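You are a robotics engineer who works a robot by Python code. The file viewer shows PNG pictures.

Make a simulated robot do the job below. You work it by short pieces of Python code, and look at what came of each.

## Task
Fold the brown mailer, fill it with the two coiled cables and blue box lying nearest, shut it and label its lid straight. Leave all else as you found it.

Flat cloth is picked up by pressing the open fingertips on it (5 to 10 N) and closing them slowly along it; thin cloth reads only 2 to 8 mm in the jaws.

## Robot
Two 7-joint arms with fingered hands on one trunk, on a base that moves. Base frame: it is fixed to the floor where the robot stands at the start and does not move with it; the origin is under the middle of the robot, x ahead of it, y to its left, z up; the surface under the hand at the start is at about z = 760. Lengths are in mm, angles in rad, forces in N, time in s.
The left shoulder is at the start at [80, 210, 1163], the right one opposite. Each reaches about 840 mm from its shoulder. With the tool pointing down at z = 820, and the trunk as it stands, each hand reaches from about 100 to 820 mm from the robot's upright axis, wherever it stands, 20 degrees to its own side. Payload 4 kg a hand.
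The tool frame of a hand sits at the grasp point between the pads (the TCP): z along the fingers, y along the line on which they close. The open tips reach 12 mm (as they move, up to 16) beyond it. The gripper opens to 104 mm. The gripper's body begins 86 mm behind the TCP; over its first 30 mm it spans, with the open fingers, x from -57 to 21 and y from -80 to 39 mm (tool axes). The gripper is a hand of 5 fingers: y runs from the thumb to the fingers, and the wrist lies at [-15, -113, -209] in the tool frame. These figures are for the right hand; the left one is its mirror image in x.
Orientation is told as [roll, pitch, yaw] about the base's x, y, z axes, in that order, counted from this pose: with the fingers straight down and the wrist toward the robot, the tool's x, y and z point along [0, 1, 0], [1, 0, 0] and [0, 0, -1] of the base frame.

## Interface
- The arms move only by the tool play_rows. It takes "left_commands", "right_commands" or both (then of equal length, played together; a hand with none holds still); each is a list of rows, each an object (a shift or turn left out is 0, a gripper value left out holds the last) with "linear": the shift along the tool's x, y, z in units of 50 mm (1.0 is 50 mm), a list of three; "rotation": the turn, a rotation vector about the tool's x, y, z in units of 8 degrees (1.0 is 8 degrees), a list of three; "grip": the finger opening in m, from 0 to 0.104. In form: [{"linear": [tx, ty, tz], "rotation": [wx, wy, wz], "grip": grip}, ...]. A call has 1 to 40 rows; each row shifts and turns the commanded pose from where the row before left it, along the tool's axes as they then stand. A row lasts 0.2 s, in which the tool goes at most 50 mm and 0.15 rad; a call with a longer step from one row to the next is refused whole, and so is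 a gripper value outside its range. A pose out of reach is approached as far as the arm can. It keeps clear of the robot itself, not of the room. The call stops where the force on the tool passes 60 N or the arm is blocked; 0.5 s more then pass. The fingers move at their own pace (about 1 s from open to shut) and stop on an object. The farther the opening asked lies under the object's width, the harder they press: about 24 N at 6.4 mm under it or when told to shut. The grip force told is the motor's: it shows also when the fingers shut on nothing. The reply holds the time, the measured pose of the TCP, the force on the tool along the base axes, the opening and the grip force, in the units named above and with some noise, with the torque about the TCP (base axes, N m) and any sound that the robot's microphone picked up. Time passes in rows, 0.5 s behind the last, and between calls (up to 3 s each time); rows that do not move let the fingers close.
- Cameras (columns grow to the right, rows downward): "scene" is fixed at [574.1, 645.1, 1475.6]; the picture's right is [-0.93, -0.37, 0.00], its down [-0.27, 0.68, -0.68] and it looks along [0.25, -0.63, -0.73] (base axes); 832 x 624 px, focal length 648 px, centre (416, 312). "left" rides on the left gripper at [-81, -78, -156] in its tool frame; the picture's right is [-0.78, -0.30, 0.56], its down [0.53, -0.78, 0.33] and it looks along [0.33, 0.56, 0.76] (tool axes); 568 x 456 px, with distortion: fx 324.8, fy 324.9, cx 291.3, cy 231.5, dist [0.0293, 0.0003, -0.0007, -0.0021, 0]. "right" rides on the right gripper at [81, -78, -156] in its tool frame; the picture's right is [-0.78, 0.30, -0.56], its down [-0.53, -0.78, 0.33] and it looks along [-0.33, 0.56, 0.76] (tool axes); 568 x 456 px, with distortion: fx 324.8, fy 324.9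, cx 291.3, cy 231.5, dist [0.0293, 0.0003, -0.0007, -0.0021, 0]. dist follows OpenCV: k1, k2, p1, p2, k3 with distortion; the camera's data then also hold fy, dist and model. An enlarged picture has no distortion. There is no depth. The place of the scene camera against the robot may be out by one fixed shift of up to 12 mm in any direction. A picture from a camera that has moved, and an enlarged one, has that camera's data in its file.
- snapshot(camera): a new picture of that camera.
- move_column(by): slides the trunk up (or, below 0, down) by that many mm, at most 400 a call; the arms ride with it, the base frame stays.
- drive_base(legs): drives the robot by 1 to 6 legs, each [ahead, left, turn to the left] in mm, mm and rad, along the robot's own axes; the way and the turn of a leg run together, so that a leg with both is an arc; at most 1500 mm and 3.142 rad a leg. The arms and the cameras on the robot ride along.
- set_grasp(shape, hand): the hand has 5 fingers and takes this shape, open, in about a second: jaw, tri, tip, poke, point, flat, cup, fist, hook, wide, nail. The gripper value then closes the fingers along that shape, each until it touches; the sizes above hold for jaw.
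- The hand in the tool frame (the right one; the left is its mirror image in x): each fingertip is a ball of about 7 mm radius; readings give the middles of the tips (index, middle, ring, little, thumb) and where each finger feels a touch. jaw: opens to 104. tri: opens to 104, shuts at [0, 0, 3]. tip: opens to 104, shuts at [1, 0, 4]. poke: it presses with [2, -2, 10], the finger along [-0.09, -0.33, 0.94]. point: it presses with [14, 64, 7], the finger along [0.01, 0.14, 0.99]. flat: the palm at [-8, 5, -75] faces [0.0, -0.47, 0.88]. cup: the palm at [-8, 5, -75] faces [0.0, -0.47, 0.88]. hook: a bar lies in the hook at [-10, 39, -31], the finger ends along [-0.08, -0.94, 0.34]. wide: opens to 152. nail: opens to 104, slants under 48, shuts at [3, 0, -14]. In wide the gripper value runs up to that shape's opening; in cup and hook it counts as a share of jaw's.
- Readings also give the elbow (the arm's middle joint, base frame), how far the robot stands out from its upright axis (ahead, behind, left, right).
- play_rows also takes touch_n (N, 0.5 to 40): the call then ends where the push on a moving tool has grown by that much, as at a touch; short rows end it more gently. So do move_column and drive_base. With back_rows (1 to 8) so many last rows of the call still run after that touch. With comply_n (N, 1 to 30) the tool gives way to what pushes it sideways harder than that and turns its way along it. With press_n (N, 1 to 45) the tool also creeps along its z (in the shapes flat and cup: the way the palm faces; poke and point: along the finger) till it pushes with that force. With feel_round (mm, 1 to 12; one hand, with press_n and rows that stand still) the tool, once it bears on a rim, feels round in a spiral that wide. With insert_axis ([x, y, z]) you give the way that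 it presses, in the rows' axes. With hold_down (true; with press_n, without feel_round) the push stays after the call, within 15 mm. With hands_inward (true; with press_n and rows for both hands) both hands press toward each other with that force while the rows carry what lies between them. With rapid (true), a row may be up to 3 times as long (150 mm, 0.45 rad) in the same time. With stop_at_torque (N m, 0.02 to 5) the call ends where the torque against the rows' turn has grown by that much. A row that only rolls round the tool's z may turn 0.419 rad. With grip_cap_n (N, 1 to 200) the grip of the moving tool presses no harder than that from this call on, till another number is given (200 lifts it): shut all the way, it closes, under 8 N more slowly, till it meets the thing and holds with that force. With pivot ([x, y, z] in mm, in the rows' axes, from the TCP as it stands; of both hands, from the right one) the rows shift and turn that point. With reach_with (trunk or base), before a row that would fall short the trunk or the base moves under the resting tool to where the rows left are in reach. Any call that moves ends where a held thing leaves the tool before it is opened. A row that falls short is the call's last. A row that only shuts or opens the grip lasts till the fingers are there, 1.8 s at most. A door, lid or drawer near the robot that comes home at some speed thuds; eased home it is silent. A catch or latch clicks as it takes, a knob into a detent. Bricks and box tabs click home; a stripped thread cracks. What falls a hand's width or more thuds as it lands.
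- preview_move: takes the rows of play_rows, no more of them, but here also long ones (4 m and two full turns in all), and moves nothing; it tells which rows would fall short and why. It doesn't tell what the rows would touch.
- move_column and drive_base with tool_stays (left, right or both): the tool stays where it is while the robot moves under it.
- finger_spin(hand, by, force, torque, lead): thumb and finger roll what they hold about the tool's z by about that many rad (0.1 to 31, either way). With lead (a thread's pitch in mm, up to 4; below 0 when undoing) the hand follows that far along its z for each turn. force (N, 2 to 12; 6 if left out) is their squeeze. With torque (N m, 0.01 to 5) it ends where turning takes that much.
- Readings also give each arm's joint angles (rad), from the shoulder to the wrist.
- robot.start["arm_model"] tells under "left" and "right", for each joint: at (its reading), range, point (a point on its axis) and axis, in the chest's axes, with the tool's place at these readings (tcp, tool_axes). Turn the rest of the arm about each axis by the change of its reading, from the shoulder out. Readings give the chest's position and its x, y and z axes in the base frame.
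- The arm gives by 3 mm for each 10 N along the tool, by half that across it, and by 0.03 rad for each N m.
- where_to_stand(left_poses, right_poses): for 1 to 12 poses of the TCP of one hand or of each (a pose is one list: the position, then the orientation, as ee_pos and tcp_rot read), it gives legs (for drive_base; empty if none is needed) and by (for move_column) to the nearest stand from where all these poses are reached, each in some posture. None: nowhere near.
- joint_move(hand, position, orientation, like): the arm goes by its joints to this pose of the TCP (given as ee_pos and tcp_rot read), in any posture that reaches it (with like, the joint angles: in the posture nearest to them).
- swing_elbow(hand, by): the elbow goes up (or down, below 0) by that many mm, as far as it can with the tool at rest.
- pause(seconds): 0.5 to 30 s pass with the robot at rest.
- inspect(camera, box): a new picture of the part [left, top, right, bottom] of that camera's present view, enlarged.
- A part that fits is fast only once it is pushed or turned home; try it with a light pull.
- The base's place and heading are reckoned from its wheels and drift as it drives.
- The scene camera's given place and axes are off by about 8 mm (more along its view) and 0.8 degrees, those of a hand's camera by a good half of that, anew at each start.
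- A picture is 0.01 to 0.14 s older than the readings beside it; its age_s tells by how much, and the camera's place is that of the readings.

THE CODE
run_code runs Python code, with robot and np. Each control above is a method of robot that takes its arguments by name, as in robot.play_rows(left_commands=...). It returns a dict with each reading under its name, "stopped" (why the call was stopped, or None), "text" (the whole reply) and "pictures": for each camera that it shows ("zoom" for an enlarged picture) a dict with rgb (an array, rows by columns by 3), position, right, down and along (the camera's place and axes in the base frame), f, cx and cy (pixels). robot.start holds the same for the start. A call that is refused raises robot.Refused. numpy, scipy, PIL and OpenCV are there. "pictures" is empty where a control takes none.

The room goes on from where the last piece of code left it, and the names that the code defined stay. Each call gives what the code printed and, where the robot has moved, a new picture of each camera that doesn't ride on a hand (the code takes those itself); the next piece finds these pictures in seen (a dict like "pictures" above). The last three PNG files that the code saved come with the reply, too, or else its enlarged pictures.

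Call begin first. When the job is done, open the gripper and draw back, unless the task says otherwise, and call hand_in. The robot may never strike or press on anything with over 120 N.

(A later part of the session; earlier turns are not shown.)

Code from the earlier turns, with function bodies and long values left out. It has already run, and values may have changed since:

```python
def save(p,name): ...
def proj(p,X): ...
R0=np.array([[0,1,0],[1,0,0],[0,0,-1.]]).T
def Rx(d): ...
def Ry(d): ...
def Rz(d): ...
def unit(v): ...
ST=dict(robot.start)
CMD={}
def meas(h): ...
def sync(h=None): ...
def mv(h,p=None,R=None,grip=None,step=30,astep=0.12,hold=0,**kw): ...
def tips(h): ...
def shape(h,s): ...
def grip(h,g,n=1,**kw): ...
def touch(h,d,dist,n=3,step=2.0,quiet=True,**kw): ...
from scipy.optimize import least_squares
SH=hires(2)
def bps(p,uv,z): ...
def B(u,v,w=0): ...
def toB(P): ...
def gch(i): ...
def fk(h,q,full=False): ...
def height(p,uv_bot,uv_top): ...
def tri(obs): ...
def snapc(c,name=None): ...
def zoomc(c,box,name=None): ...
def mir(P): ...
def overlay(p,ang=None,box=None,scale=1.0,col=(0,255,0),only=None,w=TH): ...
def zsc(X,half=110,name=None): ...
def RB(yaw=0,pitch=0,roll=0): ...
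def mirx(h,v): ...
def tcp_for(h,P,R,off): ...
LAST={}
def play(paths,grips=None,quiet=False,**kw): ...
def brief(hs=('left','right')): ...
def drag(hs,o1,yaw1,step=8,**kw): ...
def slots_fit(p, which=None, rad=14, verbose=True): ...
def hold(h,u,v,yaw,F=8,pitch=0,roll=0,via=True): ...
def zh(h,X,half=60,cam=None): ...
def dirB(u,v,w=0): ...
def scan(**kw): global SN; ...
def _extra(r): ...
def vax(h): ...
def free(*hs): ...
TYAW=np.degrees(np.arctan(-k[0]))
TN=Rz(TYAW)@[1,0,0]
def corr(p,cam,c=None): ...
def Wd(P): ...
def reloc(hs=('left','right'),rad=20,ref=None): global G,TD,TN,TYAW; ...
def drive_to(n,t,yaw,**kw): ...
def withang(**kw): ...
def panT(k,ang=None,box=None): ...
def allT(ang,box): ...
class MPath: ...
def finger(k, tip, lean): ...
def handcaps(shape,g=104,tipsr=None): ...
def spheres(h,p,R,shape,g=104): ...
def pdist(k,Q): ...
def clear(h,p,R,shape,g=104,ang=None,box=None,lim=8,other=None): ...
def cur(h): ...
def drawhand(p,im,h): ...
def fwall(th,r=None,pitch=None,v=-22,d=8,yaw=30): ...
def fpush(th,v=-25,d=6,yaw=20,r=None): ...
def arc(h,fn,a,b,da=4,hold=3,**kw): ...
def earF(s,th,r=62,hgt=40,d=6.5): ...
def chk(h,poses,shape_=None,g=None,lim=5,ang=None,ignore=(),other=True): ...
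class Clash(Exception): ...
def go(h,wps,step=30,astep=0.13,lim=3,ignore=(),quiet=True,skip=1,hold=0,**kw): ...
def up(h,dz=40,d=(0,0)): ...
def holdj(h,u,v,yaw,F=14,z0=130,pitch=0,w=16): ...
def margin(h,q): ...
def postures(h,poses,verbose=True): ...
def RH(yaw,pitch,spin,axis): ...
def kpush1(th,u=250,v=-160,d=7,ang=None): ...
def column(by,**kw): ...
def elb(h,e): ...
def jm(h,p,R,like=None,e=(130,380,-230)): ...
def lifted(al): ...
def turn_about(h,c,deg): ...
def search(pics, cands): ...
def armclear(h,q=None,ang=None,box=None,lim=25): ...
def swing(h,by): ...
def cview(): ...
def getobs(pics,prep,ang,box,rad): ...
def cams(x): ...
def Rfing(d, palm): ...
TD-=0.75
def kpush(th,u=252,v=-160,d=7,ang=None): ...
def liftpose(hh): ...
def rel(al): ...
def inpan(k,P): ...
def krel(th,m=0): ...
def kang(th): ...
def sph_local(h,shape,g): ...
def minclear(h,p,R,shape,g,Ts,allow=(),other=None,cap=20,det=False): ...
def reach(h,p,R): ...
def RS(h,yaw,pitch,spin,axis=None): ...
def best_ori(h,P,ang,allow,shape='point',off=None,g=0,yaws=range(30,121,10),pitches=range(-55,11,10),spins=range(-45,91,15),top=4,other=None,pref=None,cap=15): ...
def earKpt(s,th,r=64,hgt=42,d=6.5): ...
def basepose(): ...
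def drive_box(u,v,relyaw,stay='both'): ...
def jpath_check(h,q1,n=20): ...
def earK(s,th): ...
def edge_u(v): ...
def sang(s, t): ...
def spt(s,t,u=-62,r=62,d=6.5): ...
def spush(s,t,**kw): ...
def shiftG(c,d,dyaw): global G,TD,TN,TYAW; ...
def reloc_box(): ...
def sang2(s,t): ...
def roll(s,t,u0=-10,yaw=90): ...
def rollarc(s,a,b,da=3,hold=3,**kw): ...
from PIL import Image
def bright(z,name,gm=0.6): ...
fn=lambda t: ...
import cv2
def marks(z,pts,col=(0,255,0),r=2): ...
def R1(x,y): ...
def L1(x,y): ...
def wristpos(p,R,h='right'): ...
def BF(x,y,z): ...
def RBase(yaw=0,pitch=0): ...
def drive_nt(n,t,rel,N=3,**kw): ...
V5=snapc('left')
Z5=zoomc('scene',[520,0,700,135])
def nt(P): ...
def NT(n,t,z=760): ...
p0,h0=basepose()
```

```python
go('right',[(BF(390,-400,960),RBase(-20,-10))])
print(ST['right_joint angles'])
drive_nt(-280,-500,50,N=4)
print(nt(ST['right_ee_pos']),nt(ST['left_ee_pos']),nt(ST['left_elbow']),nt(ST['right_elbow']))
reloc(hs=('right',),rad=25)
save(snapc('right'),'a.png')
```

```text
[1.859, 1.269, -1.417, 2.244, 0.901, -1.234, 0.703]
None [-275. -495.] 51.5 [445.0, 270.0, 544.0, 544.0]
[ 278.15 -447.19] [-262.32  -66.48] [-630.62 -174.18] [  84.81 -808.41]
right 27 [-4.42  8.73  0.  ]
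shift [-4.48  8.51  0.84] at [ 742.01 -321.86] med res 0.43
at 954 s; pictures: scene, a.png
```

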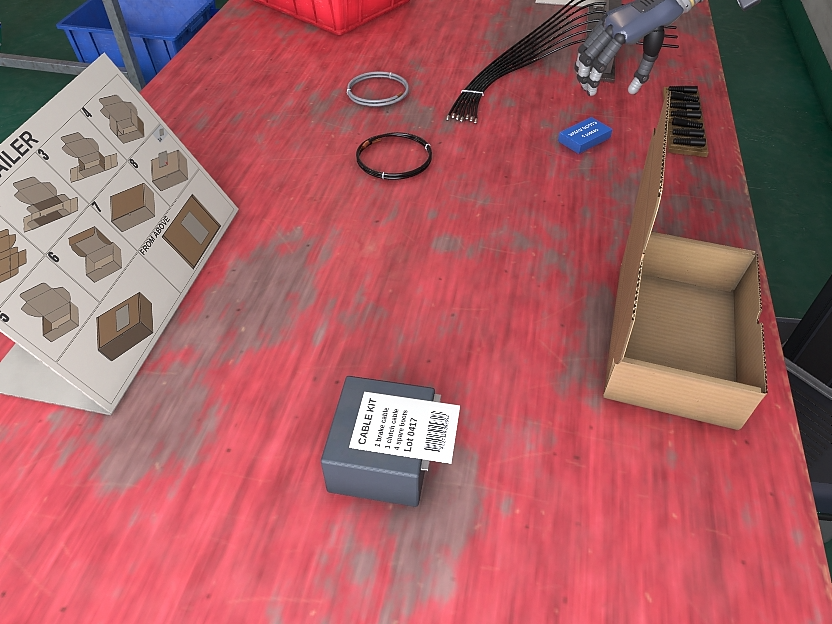

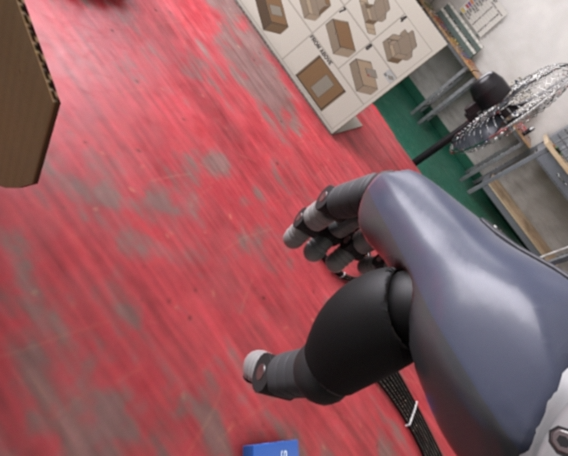

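```python
def ringfit(z,C,kind,r0,zz=767.5):
    # radial scan on the plane zz: centre of the cable band
    th=np.radians(np.arange(0,360,6)); rr=np.arange(r0-22,r0+22,0.5); im=z['rgb'].astype(float); H,W=im.shape[:2]; pts=[]
    for a in th:
        P=np.array([C[0]+rr*np.cos(a),C[1]+rr*np.sin(a),np.full_like(rr,zz)]).T; uv=np.array([proj(z,x) for x in P])
        if uv.min()<1 or uv[:,0].max()>W-2 or uv[:,1].max()>H-2: continue
        c=cv2.remap(im.astype(np.float32),uv[:,0].astype(np.float32)[None],uv[:,1].astype(np.float32)[None],cv2.INTER_LINEAR)[0]
        m=(c[:,0]<60) if kind=='k' else (c[:,2]>c[:,0]*0.98)
        if 8<m.sum()<50 and not m[0] and not m[-1]: i=np.where(m)[0]; pts.append((P[i[0]]+P[i[-1]])/2)
    pts=np.array(pts); s=least_squares(lambda x:np.linalg.norm(pts[:,:2]-x[:2],axis=1)-x[2],[C[0],C[1],r0],loss='cauchy')
    return s.x,len(pts),np.median(np.abs(s.fun))
z=zoomc('scene',[330,55,500,195])
for C,k,r in ((Wd([1003,-303,760]),'k',67),(Wd([1130,-511,760]),'g',62)):
    x,n,e=ringfit(z,C,k,r); print(x,n,e)
    if k=='k': CB=np.array([x[0],x[1],760]); rB=x[2]
    else: CG=np.array([x[0],x[1],760]); rG=x[2]
sh=np.array(ST['chest position'])+np.array(ST['chest axes']).T@np.array([77,-210,0.])
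for C in (CB,CG): d=unit((C-sh)*[1,1,0]); print(np.degrees(np.arctan2(d[1],d[0])))
yawB=25; RcB=Rz(yawB)@R0; PB=CB-Rz(yawB)@[rB,0,0]+[0,0,11]
print(reach('right',PB,RcB),sh)
shape('right','tri'); grip('right',40,quiet=True)
PS=postures('right',[(PB+[0,0,100],RcB),(PB,RcB),(B(-20,-60,150),RB(65,0)),(B(-20,-60,14),RB(65,0))])
```

```text
[ 999.16 -299.27   67.11] 60 0.31551595456964066
[1128.15 -504.65   60.62] 60 0.2763896705419917
18.094570882461657
0.9809042808570697
554.8779279601084 [ 328.72 -518.34 1145.64]
0.61 [ 1.23  1.36 -1.4   0.83  1.14 -0.92  0.27] 0.2 [ 156. -493.  -65.] 1010
0.56 [ 1.2   1.27 -1.18  0.83  0.96 -1.01  0.21] 0.1 [ 162. -482.  -96.] 974
0.45 [ 1.15  1.18 -0.92  0.83  0.76 -1.09  0.13] 0.3 [ 175. -465. -125.] 918
0.35 [ 1.05  1.09 -0.59  0.83  0.52 -1.16  0.02] 0.1 [ 197. -440. -152.] 873
0.22 [ 0.8   1.03  0.04  0.83  0.1  -1.23 -0.21] 0.2 [ 249. -387. -171.] 852
at 957 s; pictures: scene, 1129_zoom.png
```

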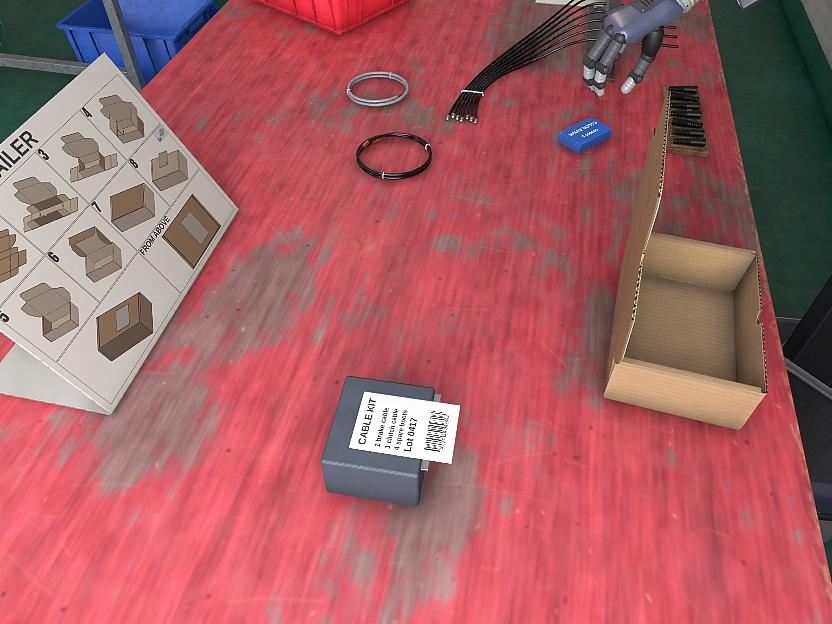

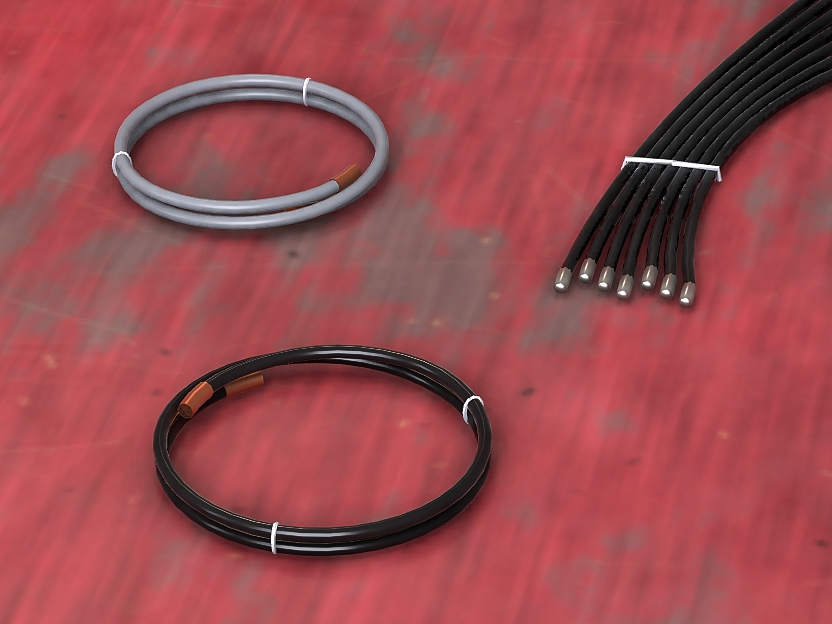

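```python
yawB=18; RcB=Rz(yawB)@R0; PB=CB-Rz(yawB)@[rB,0,0]+[0,0,11]
go('right',[(PB+[0,0,70],RcB)],hold=2)
print(ST['right_joint angles'],ST['right_elbow'])
v=snapc('right'); z=zh('right',CB,half=170)
x,n,e=ringfit(z,CB,'k',67); print(x,n,e)
Image.fromarray(marks(z,[CB+[x[2]*np.cos(a)+x[0]-CB[0],x[2]*np.sin(a)+x[1]-CB[1],7.5] for a in np.arange(0,6.28,.3)])).resize((1136,912)).save('a.png')
```

```text
[1.196, 1.279, -1.351, 0.841, 0.932, -0.941, 0.469] [611.8, -574.7, 1055.1]
[ 999.84 -300.71   66.93] 41 0.2943356403730064
at 960 s; pictures: scene, a.png
```

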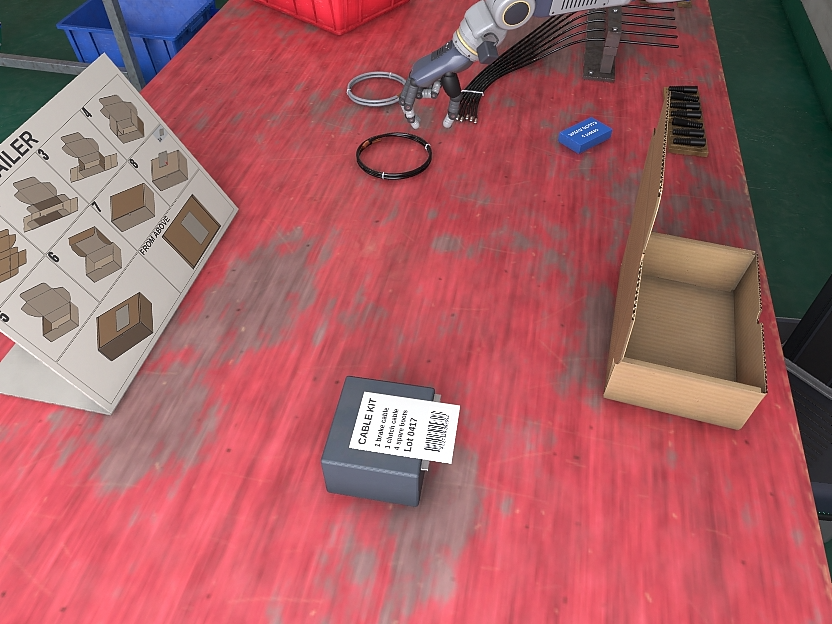

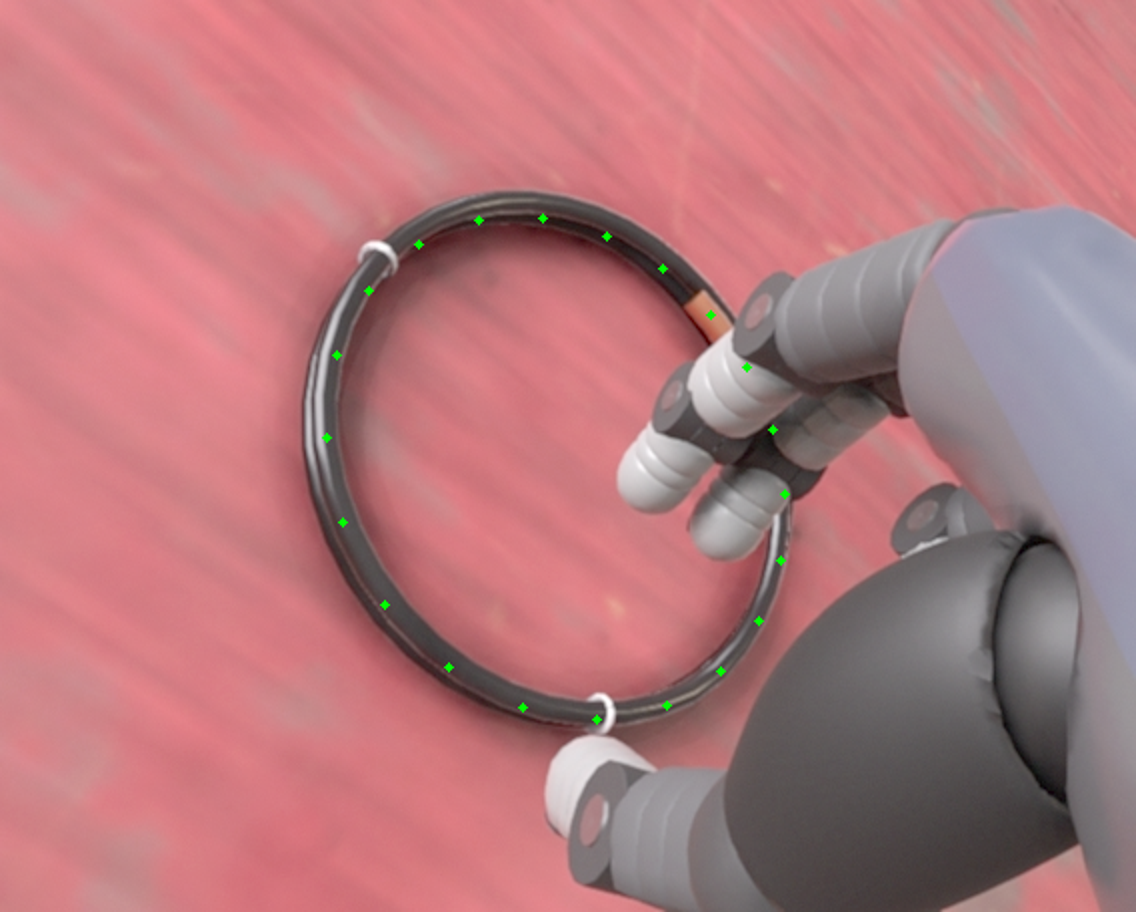

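```python
mv('right',PB+[0,0,10],step=15,hold=1,quiet=True)
touch('right',[0,0,-1],16,n=2,step=1.2)
print(tips('right')[[0,1,4],2])
mv('right',CMD['right'][0]+[0,0,1.5],quiet=True)
grip('right',0,n=3,grip_cap_n=24)
print(tips('right')[[0,1,4]],LAST['right_touch'])
sync('right')
mv('right',CMD['right'][0]+[0,0,45],step=6,hold=3)
z=zoomc('scene',[330,70,480,195]); save(z,'a.png')
save(snapc('right'),'b.png')
```

```text
STOP: stopped in row 12 (right hand): the force on the tool changed by as much as was asked; the
[767.43 767.78 769.14]
R box [ 451.5 -316.    13.5] Fbox [0.1 0.1 0.3] g 3.0 17.2 err [ 1.2 -0.3  0. ] touch imt elb z 1027.3
[[ 939.95 -310.01  770.78]
 [ 944.68 -325.09  771.02]
 [ 925.21 -323.66  771.2 ]] [[9.5, 2.4, 3.2], [-8.3, 0.9, 2.7], None, None, [-0.1, -7.7, 2.9]]
R box [ 451.2 -315.5   57.7] Fbox [ 0.1  0.2 -0.4] g 3.0 23.8 err [-0.4  0.5 -0.8] touch imt elb z 1043.2
at 970 s; pictures: scene, a.png, b.png
```

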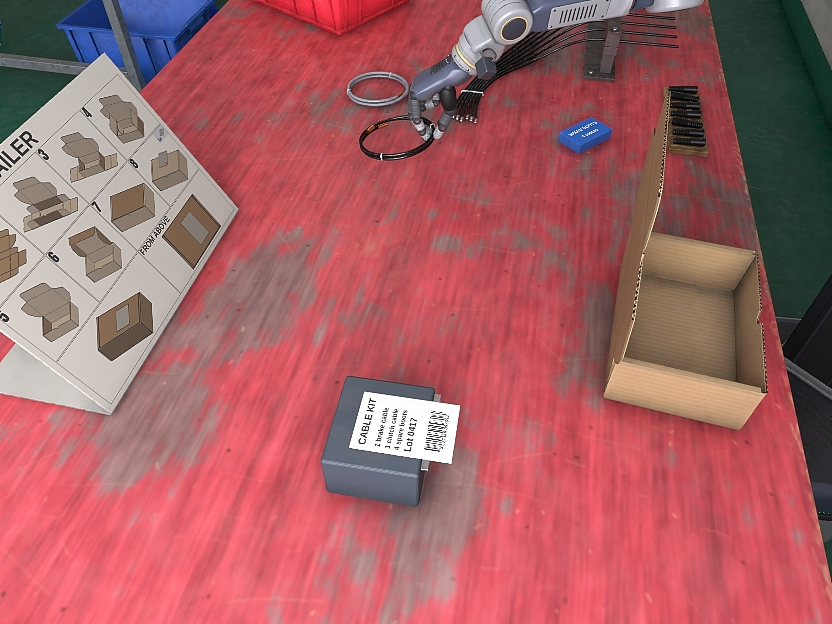

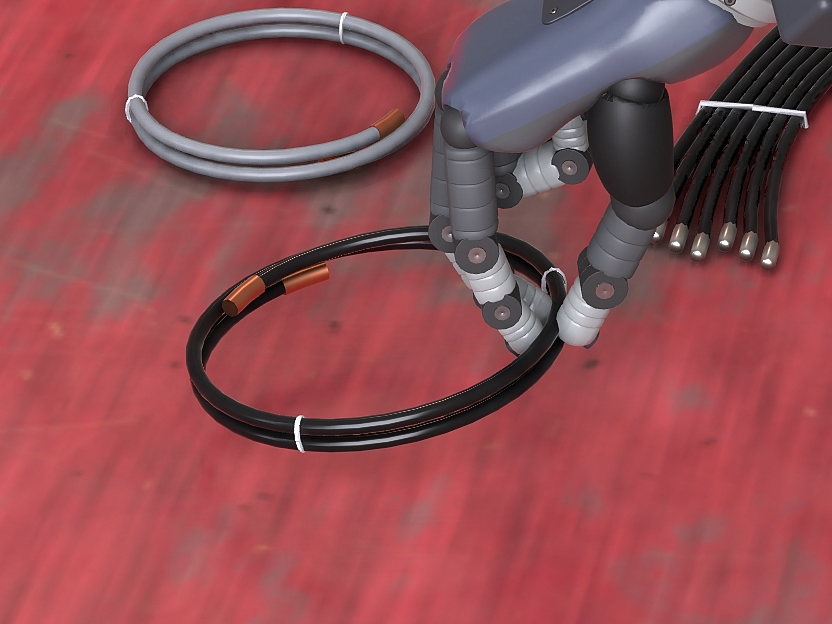

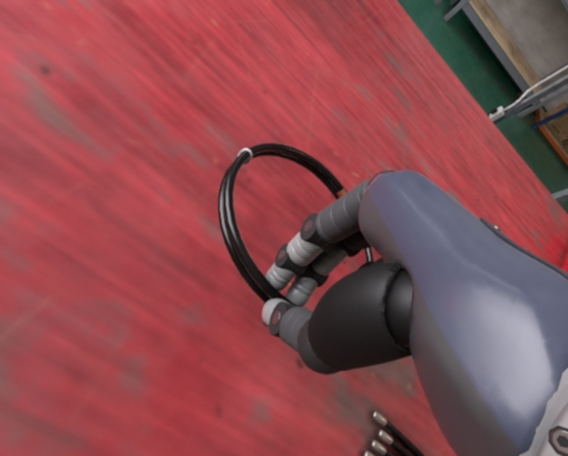

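```python
mv('right',CMD['right'][0]+Rz(yawB)@[-60,0,85],step=8,hold=4)
def ringpose(views,kind,r0,p,R,x0):
    # fit a tilted circle (tool frame) to dark/grey pixels: x=(cx,cy,cz,tilt about x,tilt about y)
    Ds=[]
    for z in views:
        im=z['rgb'].astype(float); m=((im[...,0]<55)&(im[...,0]<im[...,2]*1.6+8)) if kind=='k' else ((im[...,2]>im[...,0]*1.0)&(im[...,2]>70))
        Ds.append(cv2.GaussianBlur(m.astype(np.float32),(0,0),2))
    a=np.radians(np.arange(-50,231,5))
    def pts(x): return (np.array([r0*np.cos(a),r0*np.sin(a),0*a]).T@(Rx(x[3])@Ry(x[4])).T+x[:3])@R.T+p
    return pts
z=zsc(CMD['right'][0]+Rz(yawB)@[60,0,-20],half=80); save(z,'a.png'); save(snapc('right'),'b.png')
print(toB(CMD['right'][0]))
```

```text
R box [ 393.3 -327.9  142.9] Fbox [-0.1  0.3 -0.5] g 2.7 24.2 err [ 0.3  0.9 -0.6] touch imt elb z 1068.7
[ 392.9  -328.77  143.5 ]
at 973 s; pictures: scene, a.png, b.png
```

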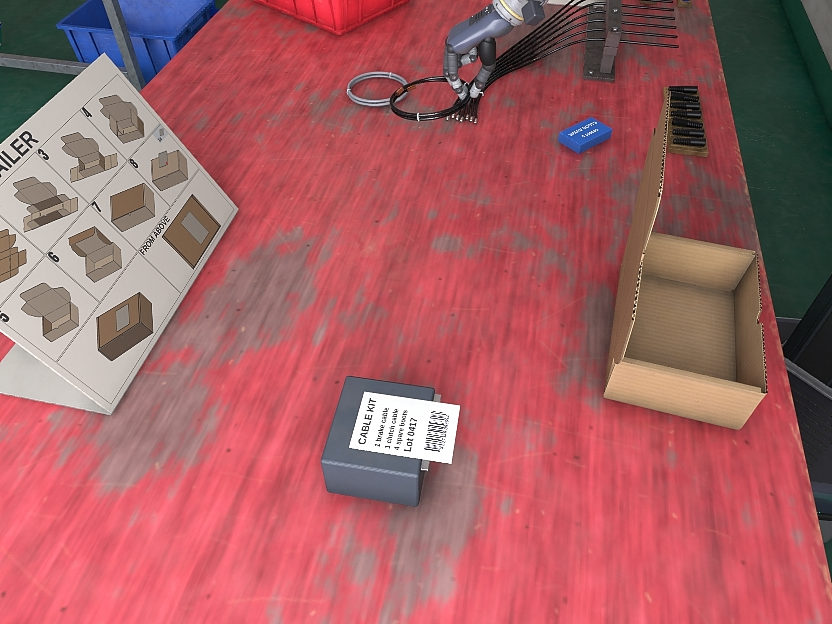

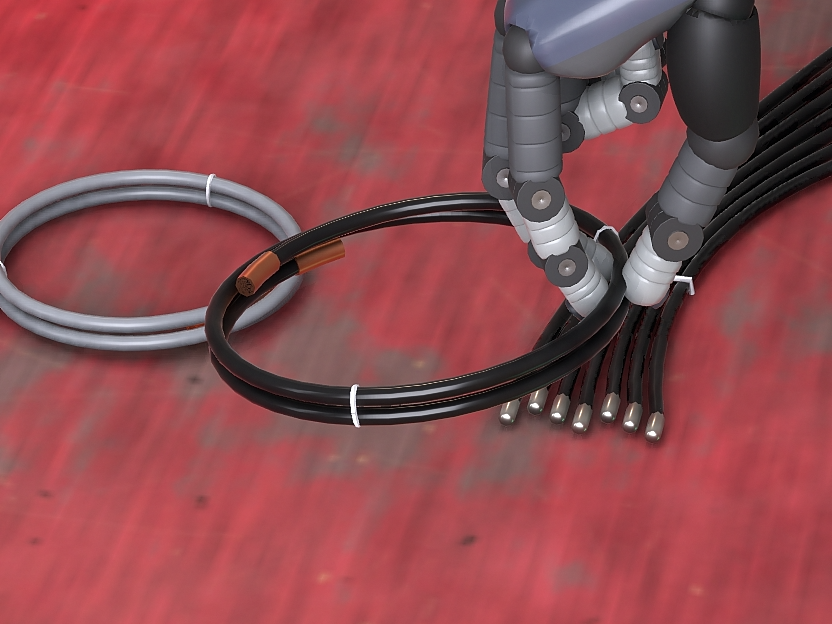

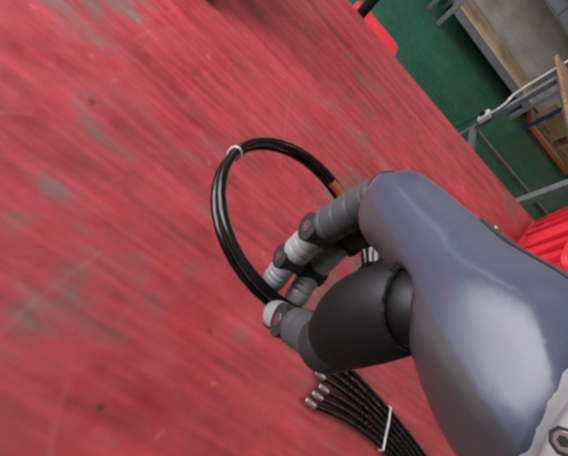

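```python
vr=snapc('right'); p,R=meas('right')
def T3(obs):
    X=tri(obs); return X[0] if isinstance(X,tuple) else X
X=T3([(z,np.array([354,405.])),(vr,np.array([234,151.]))]); print('tie',((X-p)@R).round(1))
X=T3([(z,np.array([272,258.])),(vr,np.array([333,184.]))]); print('end',((X-p)@R).round(1))
Rp=RB(70,0)
W=[(B(60,-370,150),RB(25,0)),(B(-35,-330,150),Rp)]
go('right',W,step=15,astep=0.08,hold=2)
print(ST['right_joint angles'],ST['right_elbow'])
look('x y yaw lid',c=B(0,-100,60),half=230)
```

```text
tie [64.9 75.5 13.4]
end [-14.4 108.7  10. ]
Traceback (most recent call last):
  File "code145", line 8, in <module>
    go('right',W,step=15,astep=0.08,hold=2)
    ~~^^^^^^^^^^^^^^^^^^^^^^^^^^^^^^^^^^^^^
  File "code43", line 15, in go
    if not t.startswith('every row is in reach'): raise Clash(t)
                                                  ^^^^^^^^^^^^^^
Clash: right hand would fall short: row 23, 24, 25, 26, 27, 28, 29, 30, 31, 32 (row 23: the arm would meet the robot's body; short by 7.0 mm and 0.0 rad; the last pose is in reach with the trunk moved by 100.0 mm; with reach_with the robot looks for a place from which the rows are in reach)
right fingertips at the last pose, as now bent (base frame): [[447.0, -375.0, 908.0], [464.0, -380.0, 907.0], [478.0, -393.0, 976.0], [489.0, -398.0, 982.0], [451.0, -394.0, 909.0]]
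at 973 s; pictures: scene
```

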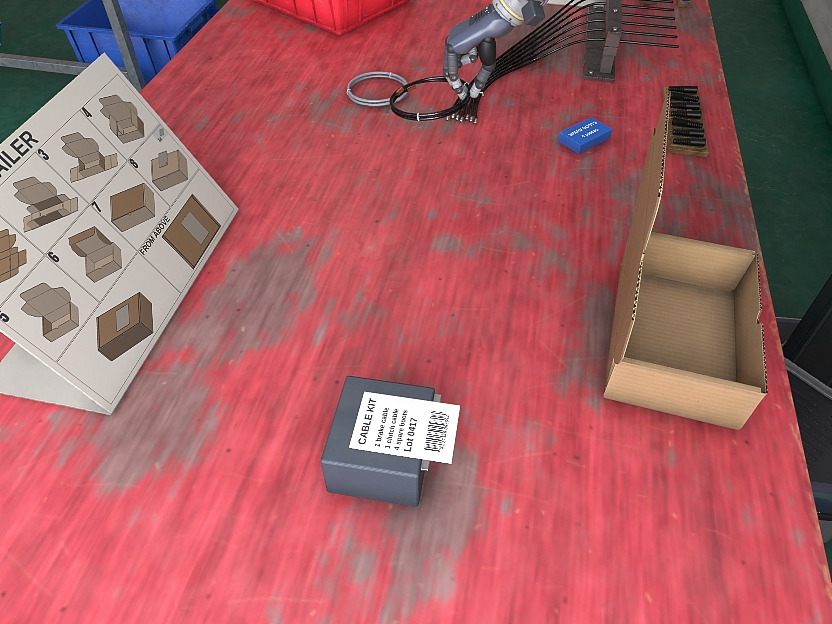

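```python
go('right',[(B(200,-370,150),RB(20,0))],step=15,astep=0.08)
column(150,tool_stays='right'); brief(['right'])
W=[(B(60,-370,150),RB(30,0)),(B(-35,-320,150),Rp)]
go('right',W,step=15,astep=0.08,hold=2)
print(ST['right_joint angles'],ST['right_elbow'])
ps=look('x y yaw lid',c=B(0,-100,60),half=230)
```

```text
None [108.1, -482.7, 1296.5]
R box [ 198.5 -370.7  150.2] Fbox [ 0.3 -0.6 -0.3] g 2.8 24.0 err [0. 0. 0.] touch imt elb z 998.9
[1.225, -0.593, -0.251, 2.29, 0.476, -1.524, -1.267] [148.9, -492.8, 1055.8]
fit {'x': 457.1, 'y': -50.0, 'yaw': 5.8, 'lid': 1.8} n 1130 med 0.59
at 985 s; pictures: scene, a.png, b.png
```

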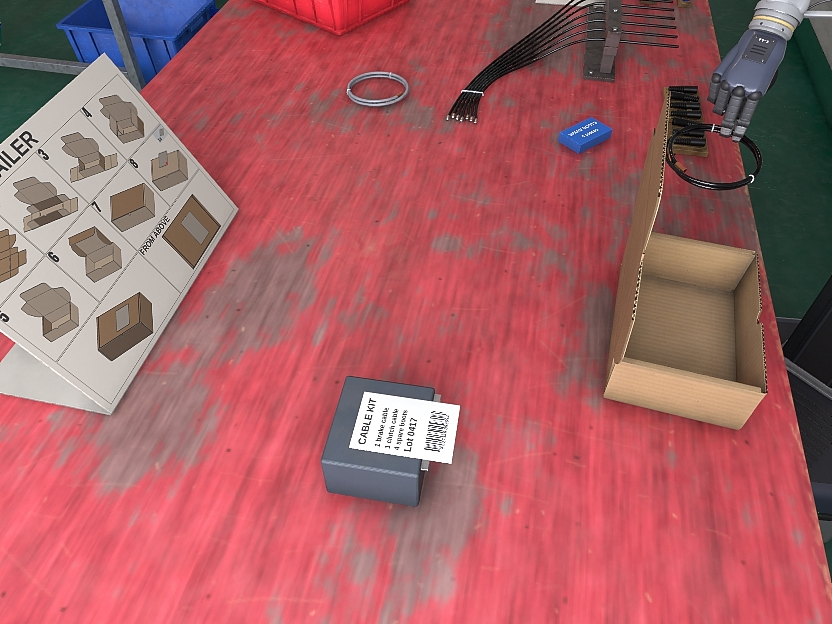

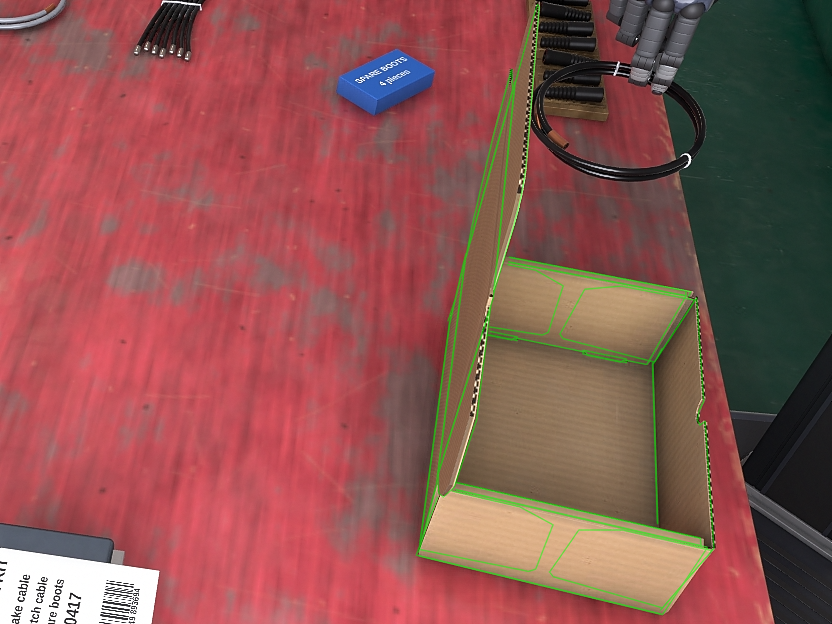

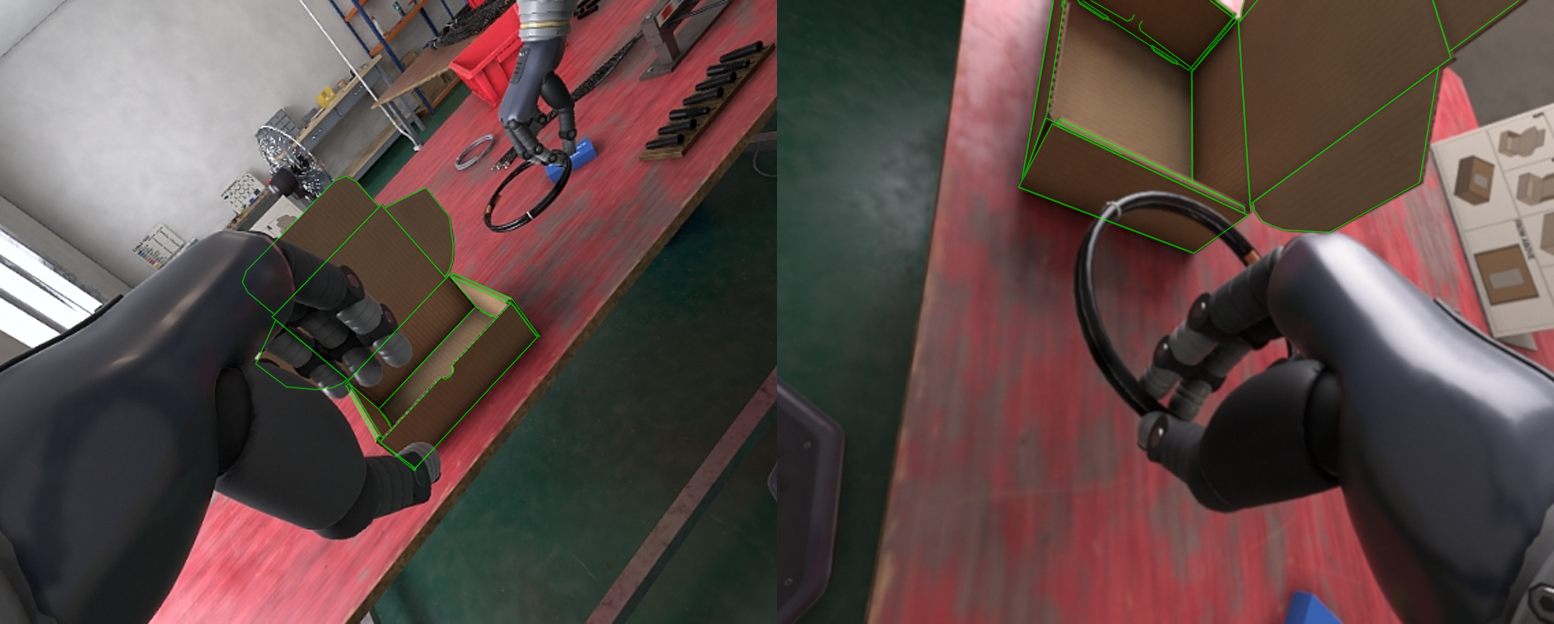

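```python
Rp=RB(70,-5); cT=np.array([-1,64,12.])
def cpose(u,v,w): return (B(u,v,w)-Rp@cT,Rp)
print(clear('right',*cpose(5,0,11),'tri',25,lim=10))
go('right',[cpose(-12,-120,130),cpose(-6,0,125),cpose(-1,0,92)],step=12,hold=3)
ps=look('x y yaw',c=B(0,0,60),half=120)
```

```text
{'tD-floor': 1, 'tD-table': 4, 'mD-floor': 5, 'iD-floor': 5, 'mD-table': 8, 'iD-table': 8}
fit {'x': 457.1, 'y': -49.5, 'yaw': 5.8} n 974 med 0.93
at 991 s; pictures: scene, a.png, b.png
```

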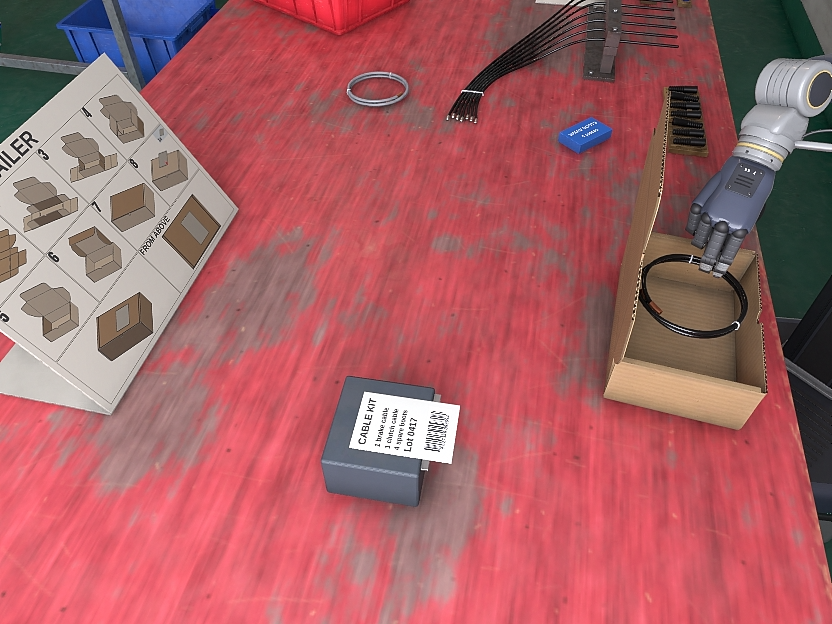

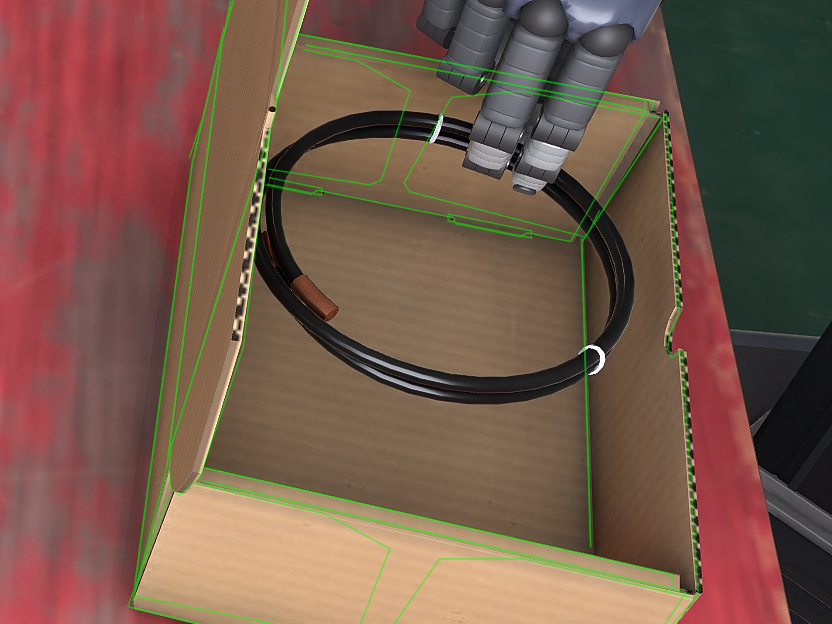

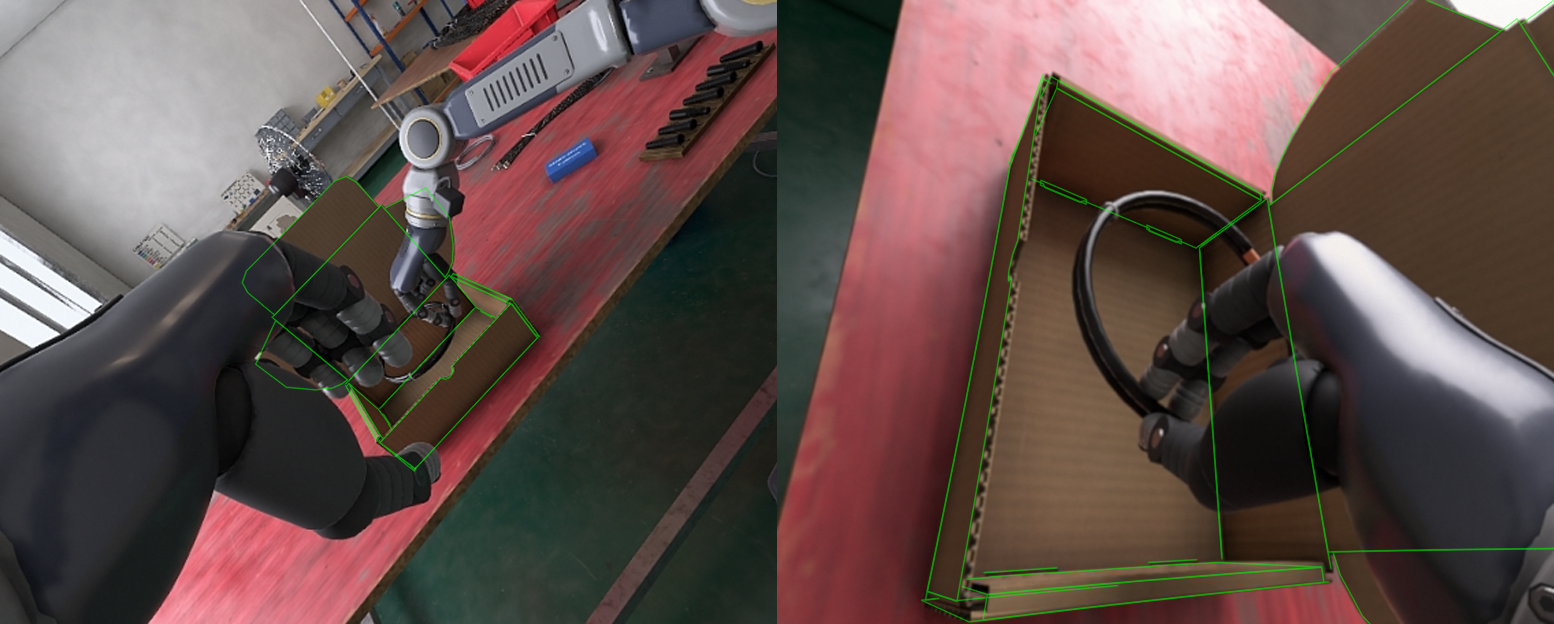

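```python
mv('right',*cpose(0,0,24),step=8,hold=2)
touch('right',[0,0,-1],18,n=1.5,step=1.2)
brief(['right']); print([toB(t).round(1) for t in tips('right')[[0,1,4]]])
z=zsc(B(0,0,10),half=100)
x,n,e=ringfit(z,B(0,0,0),'k',67,zz=770.7); print(toB([x[0],x[1],760]),x[2],n,e)
Image.fromarray(marks(z,[B(67*np.cos(a),67*np.sin(a),14.5) for a in np.arange(0,6.28,.3)])).save('a.png')
```

```text
R box [-23.2 -60.1  29.8] Fbox [-0.   0.  -0.9] g 2.8 23.9 err [-0.2  0.5 -0.6] touch imt elb z 1014.6
  STOP: stopped in row 14 (right hand): the force on the tool changed by as much as was asked; the
R box [-23.4 -61.   16.9] Fbox [-0.1 -1.1 -0.7] g 2.7 23.9 err [0. 0. 0.] touch imt elb z 1012.2
[array([-28.5, -52.4,  13.5]), array([-13.4, -60.4,  14.4]), array([-26.7, -72.6,  12.4])]
[ 3.91 -3.62  0.  ] 67.62738058374771 43 0.8775850011018065
at 997 s; pictures: scene, a.png
```

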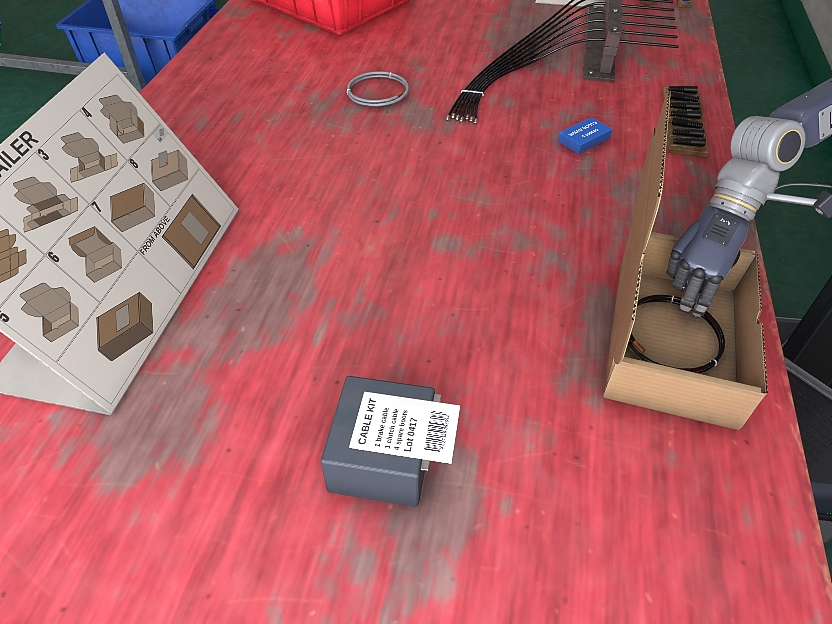

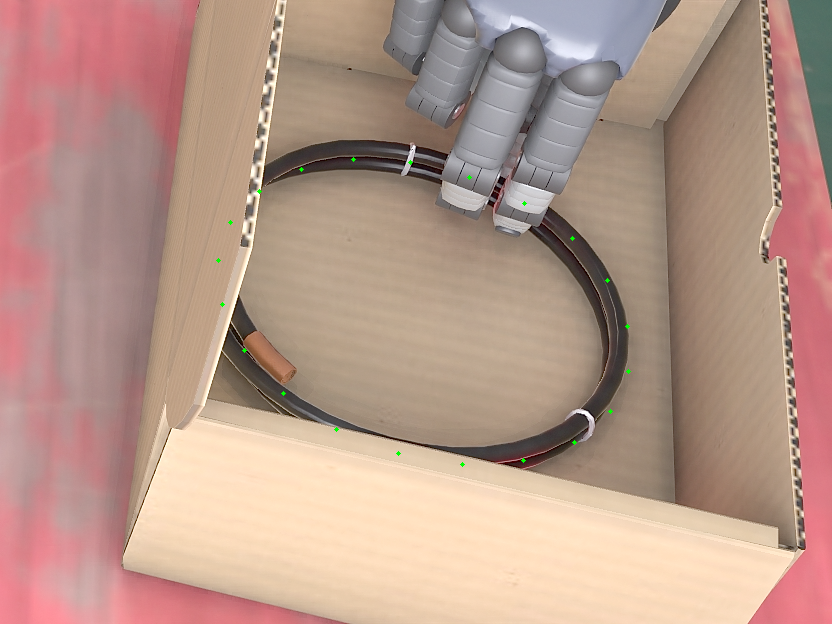

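```python
mv('right',CMD['right'][0]+dirB(3,3,-0.5),step=2,hold=1,quiet=True)
grip('right',24,n=3)
mv('right',CMD['right'][0]+dirB(0,0,135),step=12,quiet=True)
go('right',[(B(-35,-320,150),RB(70,0)),(B(60,-370,150),RB(30,0)),(B(200,-400,150),RB(10,-10))],step=25)
z=zsc(B(0,0,10),half=100)
x,n,e=ringfit(z,B(6,0,0),'k',67,zz=770.7); print(toB([x[0],x[1],760]),x[2],n,e); save(z,'a.png')
column(-240,tool_stays='right'); brief(['right']); print(ST['right_joint angles'],ST['right_elbow'],ST['left_ee_pos'],ST['left_elbow'])
```

```text
R box [-19.9 -57.9  17.8] Fbox [0.3 0.3 1.9] g 26.8 0.1 err [0.5 0.2 1.4] touch t elb z 1012.0
[ 5.65 -0.47  0.  ] 67.26535885838692 36 0.10380495234797138
the arm was blocked (right forearm on something outside, right, 0.79 m up); the commanded pose is now the measured one [107.9, -484.4, 1087.9]
R box [ 200.4 -399.   150.8] Fbox [-0.1 -0.9  0. ] g 24.8 0.1 err [0. 0. 0.] touch - elb z 823.1
[1.396, 0.571, -0.539, 2.222, 0.304, -1.852, 0.206] [466.9, -575.6, 823.1] [47.6, -58.7, 872.0] [-297.1, -230.6, 958.4]
at 1011 s; pictures: scene, a.png
```

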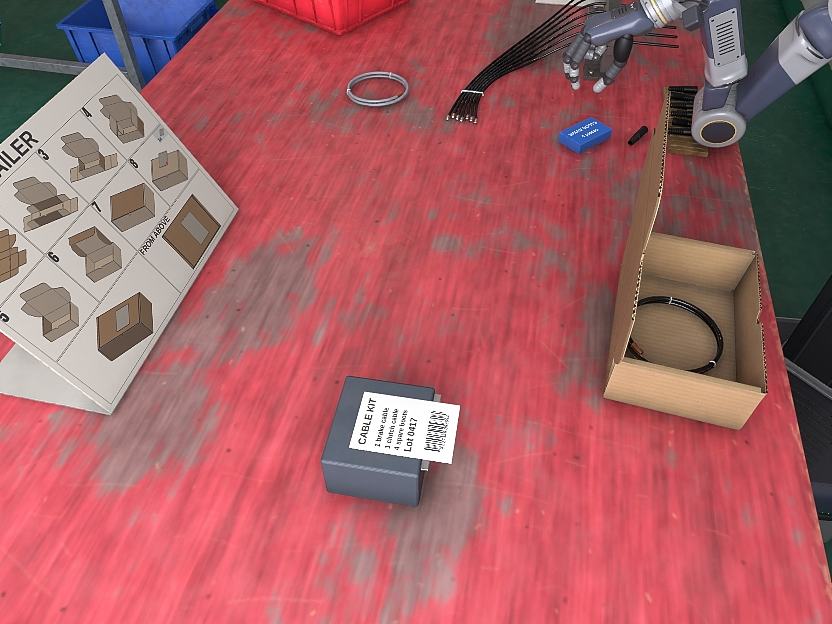

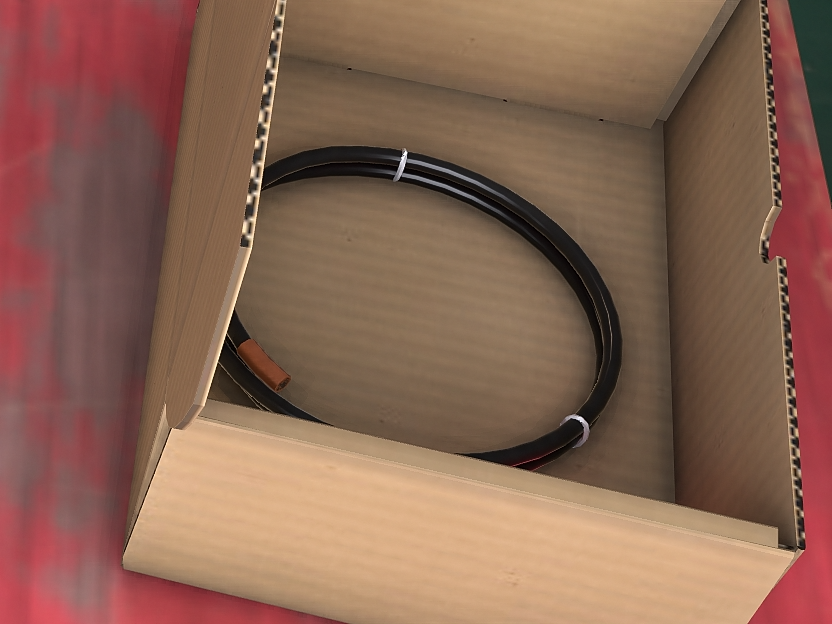

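```python
column(190,tool_stays='right'); brief(['right']); print(ST['right_joint angles'],ST['right_elbow'])
box=[600,60,740,165]
z=zoomc('scene',box); save(z,'a.png')
print(SH['rgb'].shape, SH.keys())
k=SH['rgb'].shape[1]/832
Image.fromarray(SH['rgb']).crop([int(b*k) for b in box]).resize((832,624),Image.BICUBIC).save('b.png')
```

```text
None [108.5, -483.7, 1275.6]
R box [ 200.9 -399.   149.3] Fbox [-0.5 -0.8 -0.6] g 24.8 0.1 err [0. 0. 0.] touch - elb z 981.1
[1.541, -0.11, -0.578, 1.993, 0.099, -1.093, -0.209] [281.7, -501.9, 981.1]
(1248, 1664, 3) dict_keys(['position', 'right', 'down', 'along', 'f', 'cx', 'cy', 'age_s', 'rgb'])
at 1015 s; hardest press of base, trunk or arm so far: 32 N; pictures: scene, a.png, b.png
```

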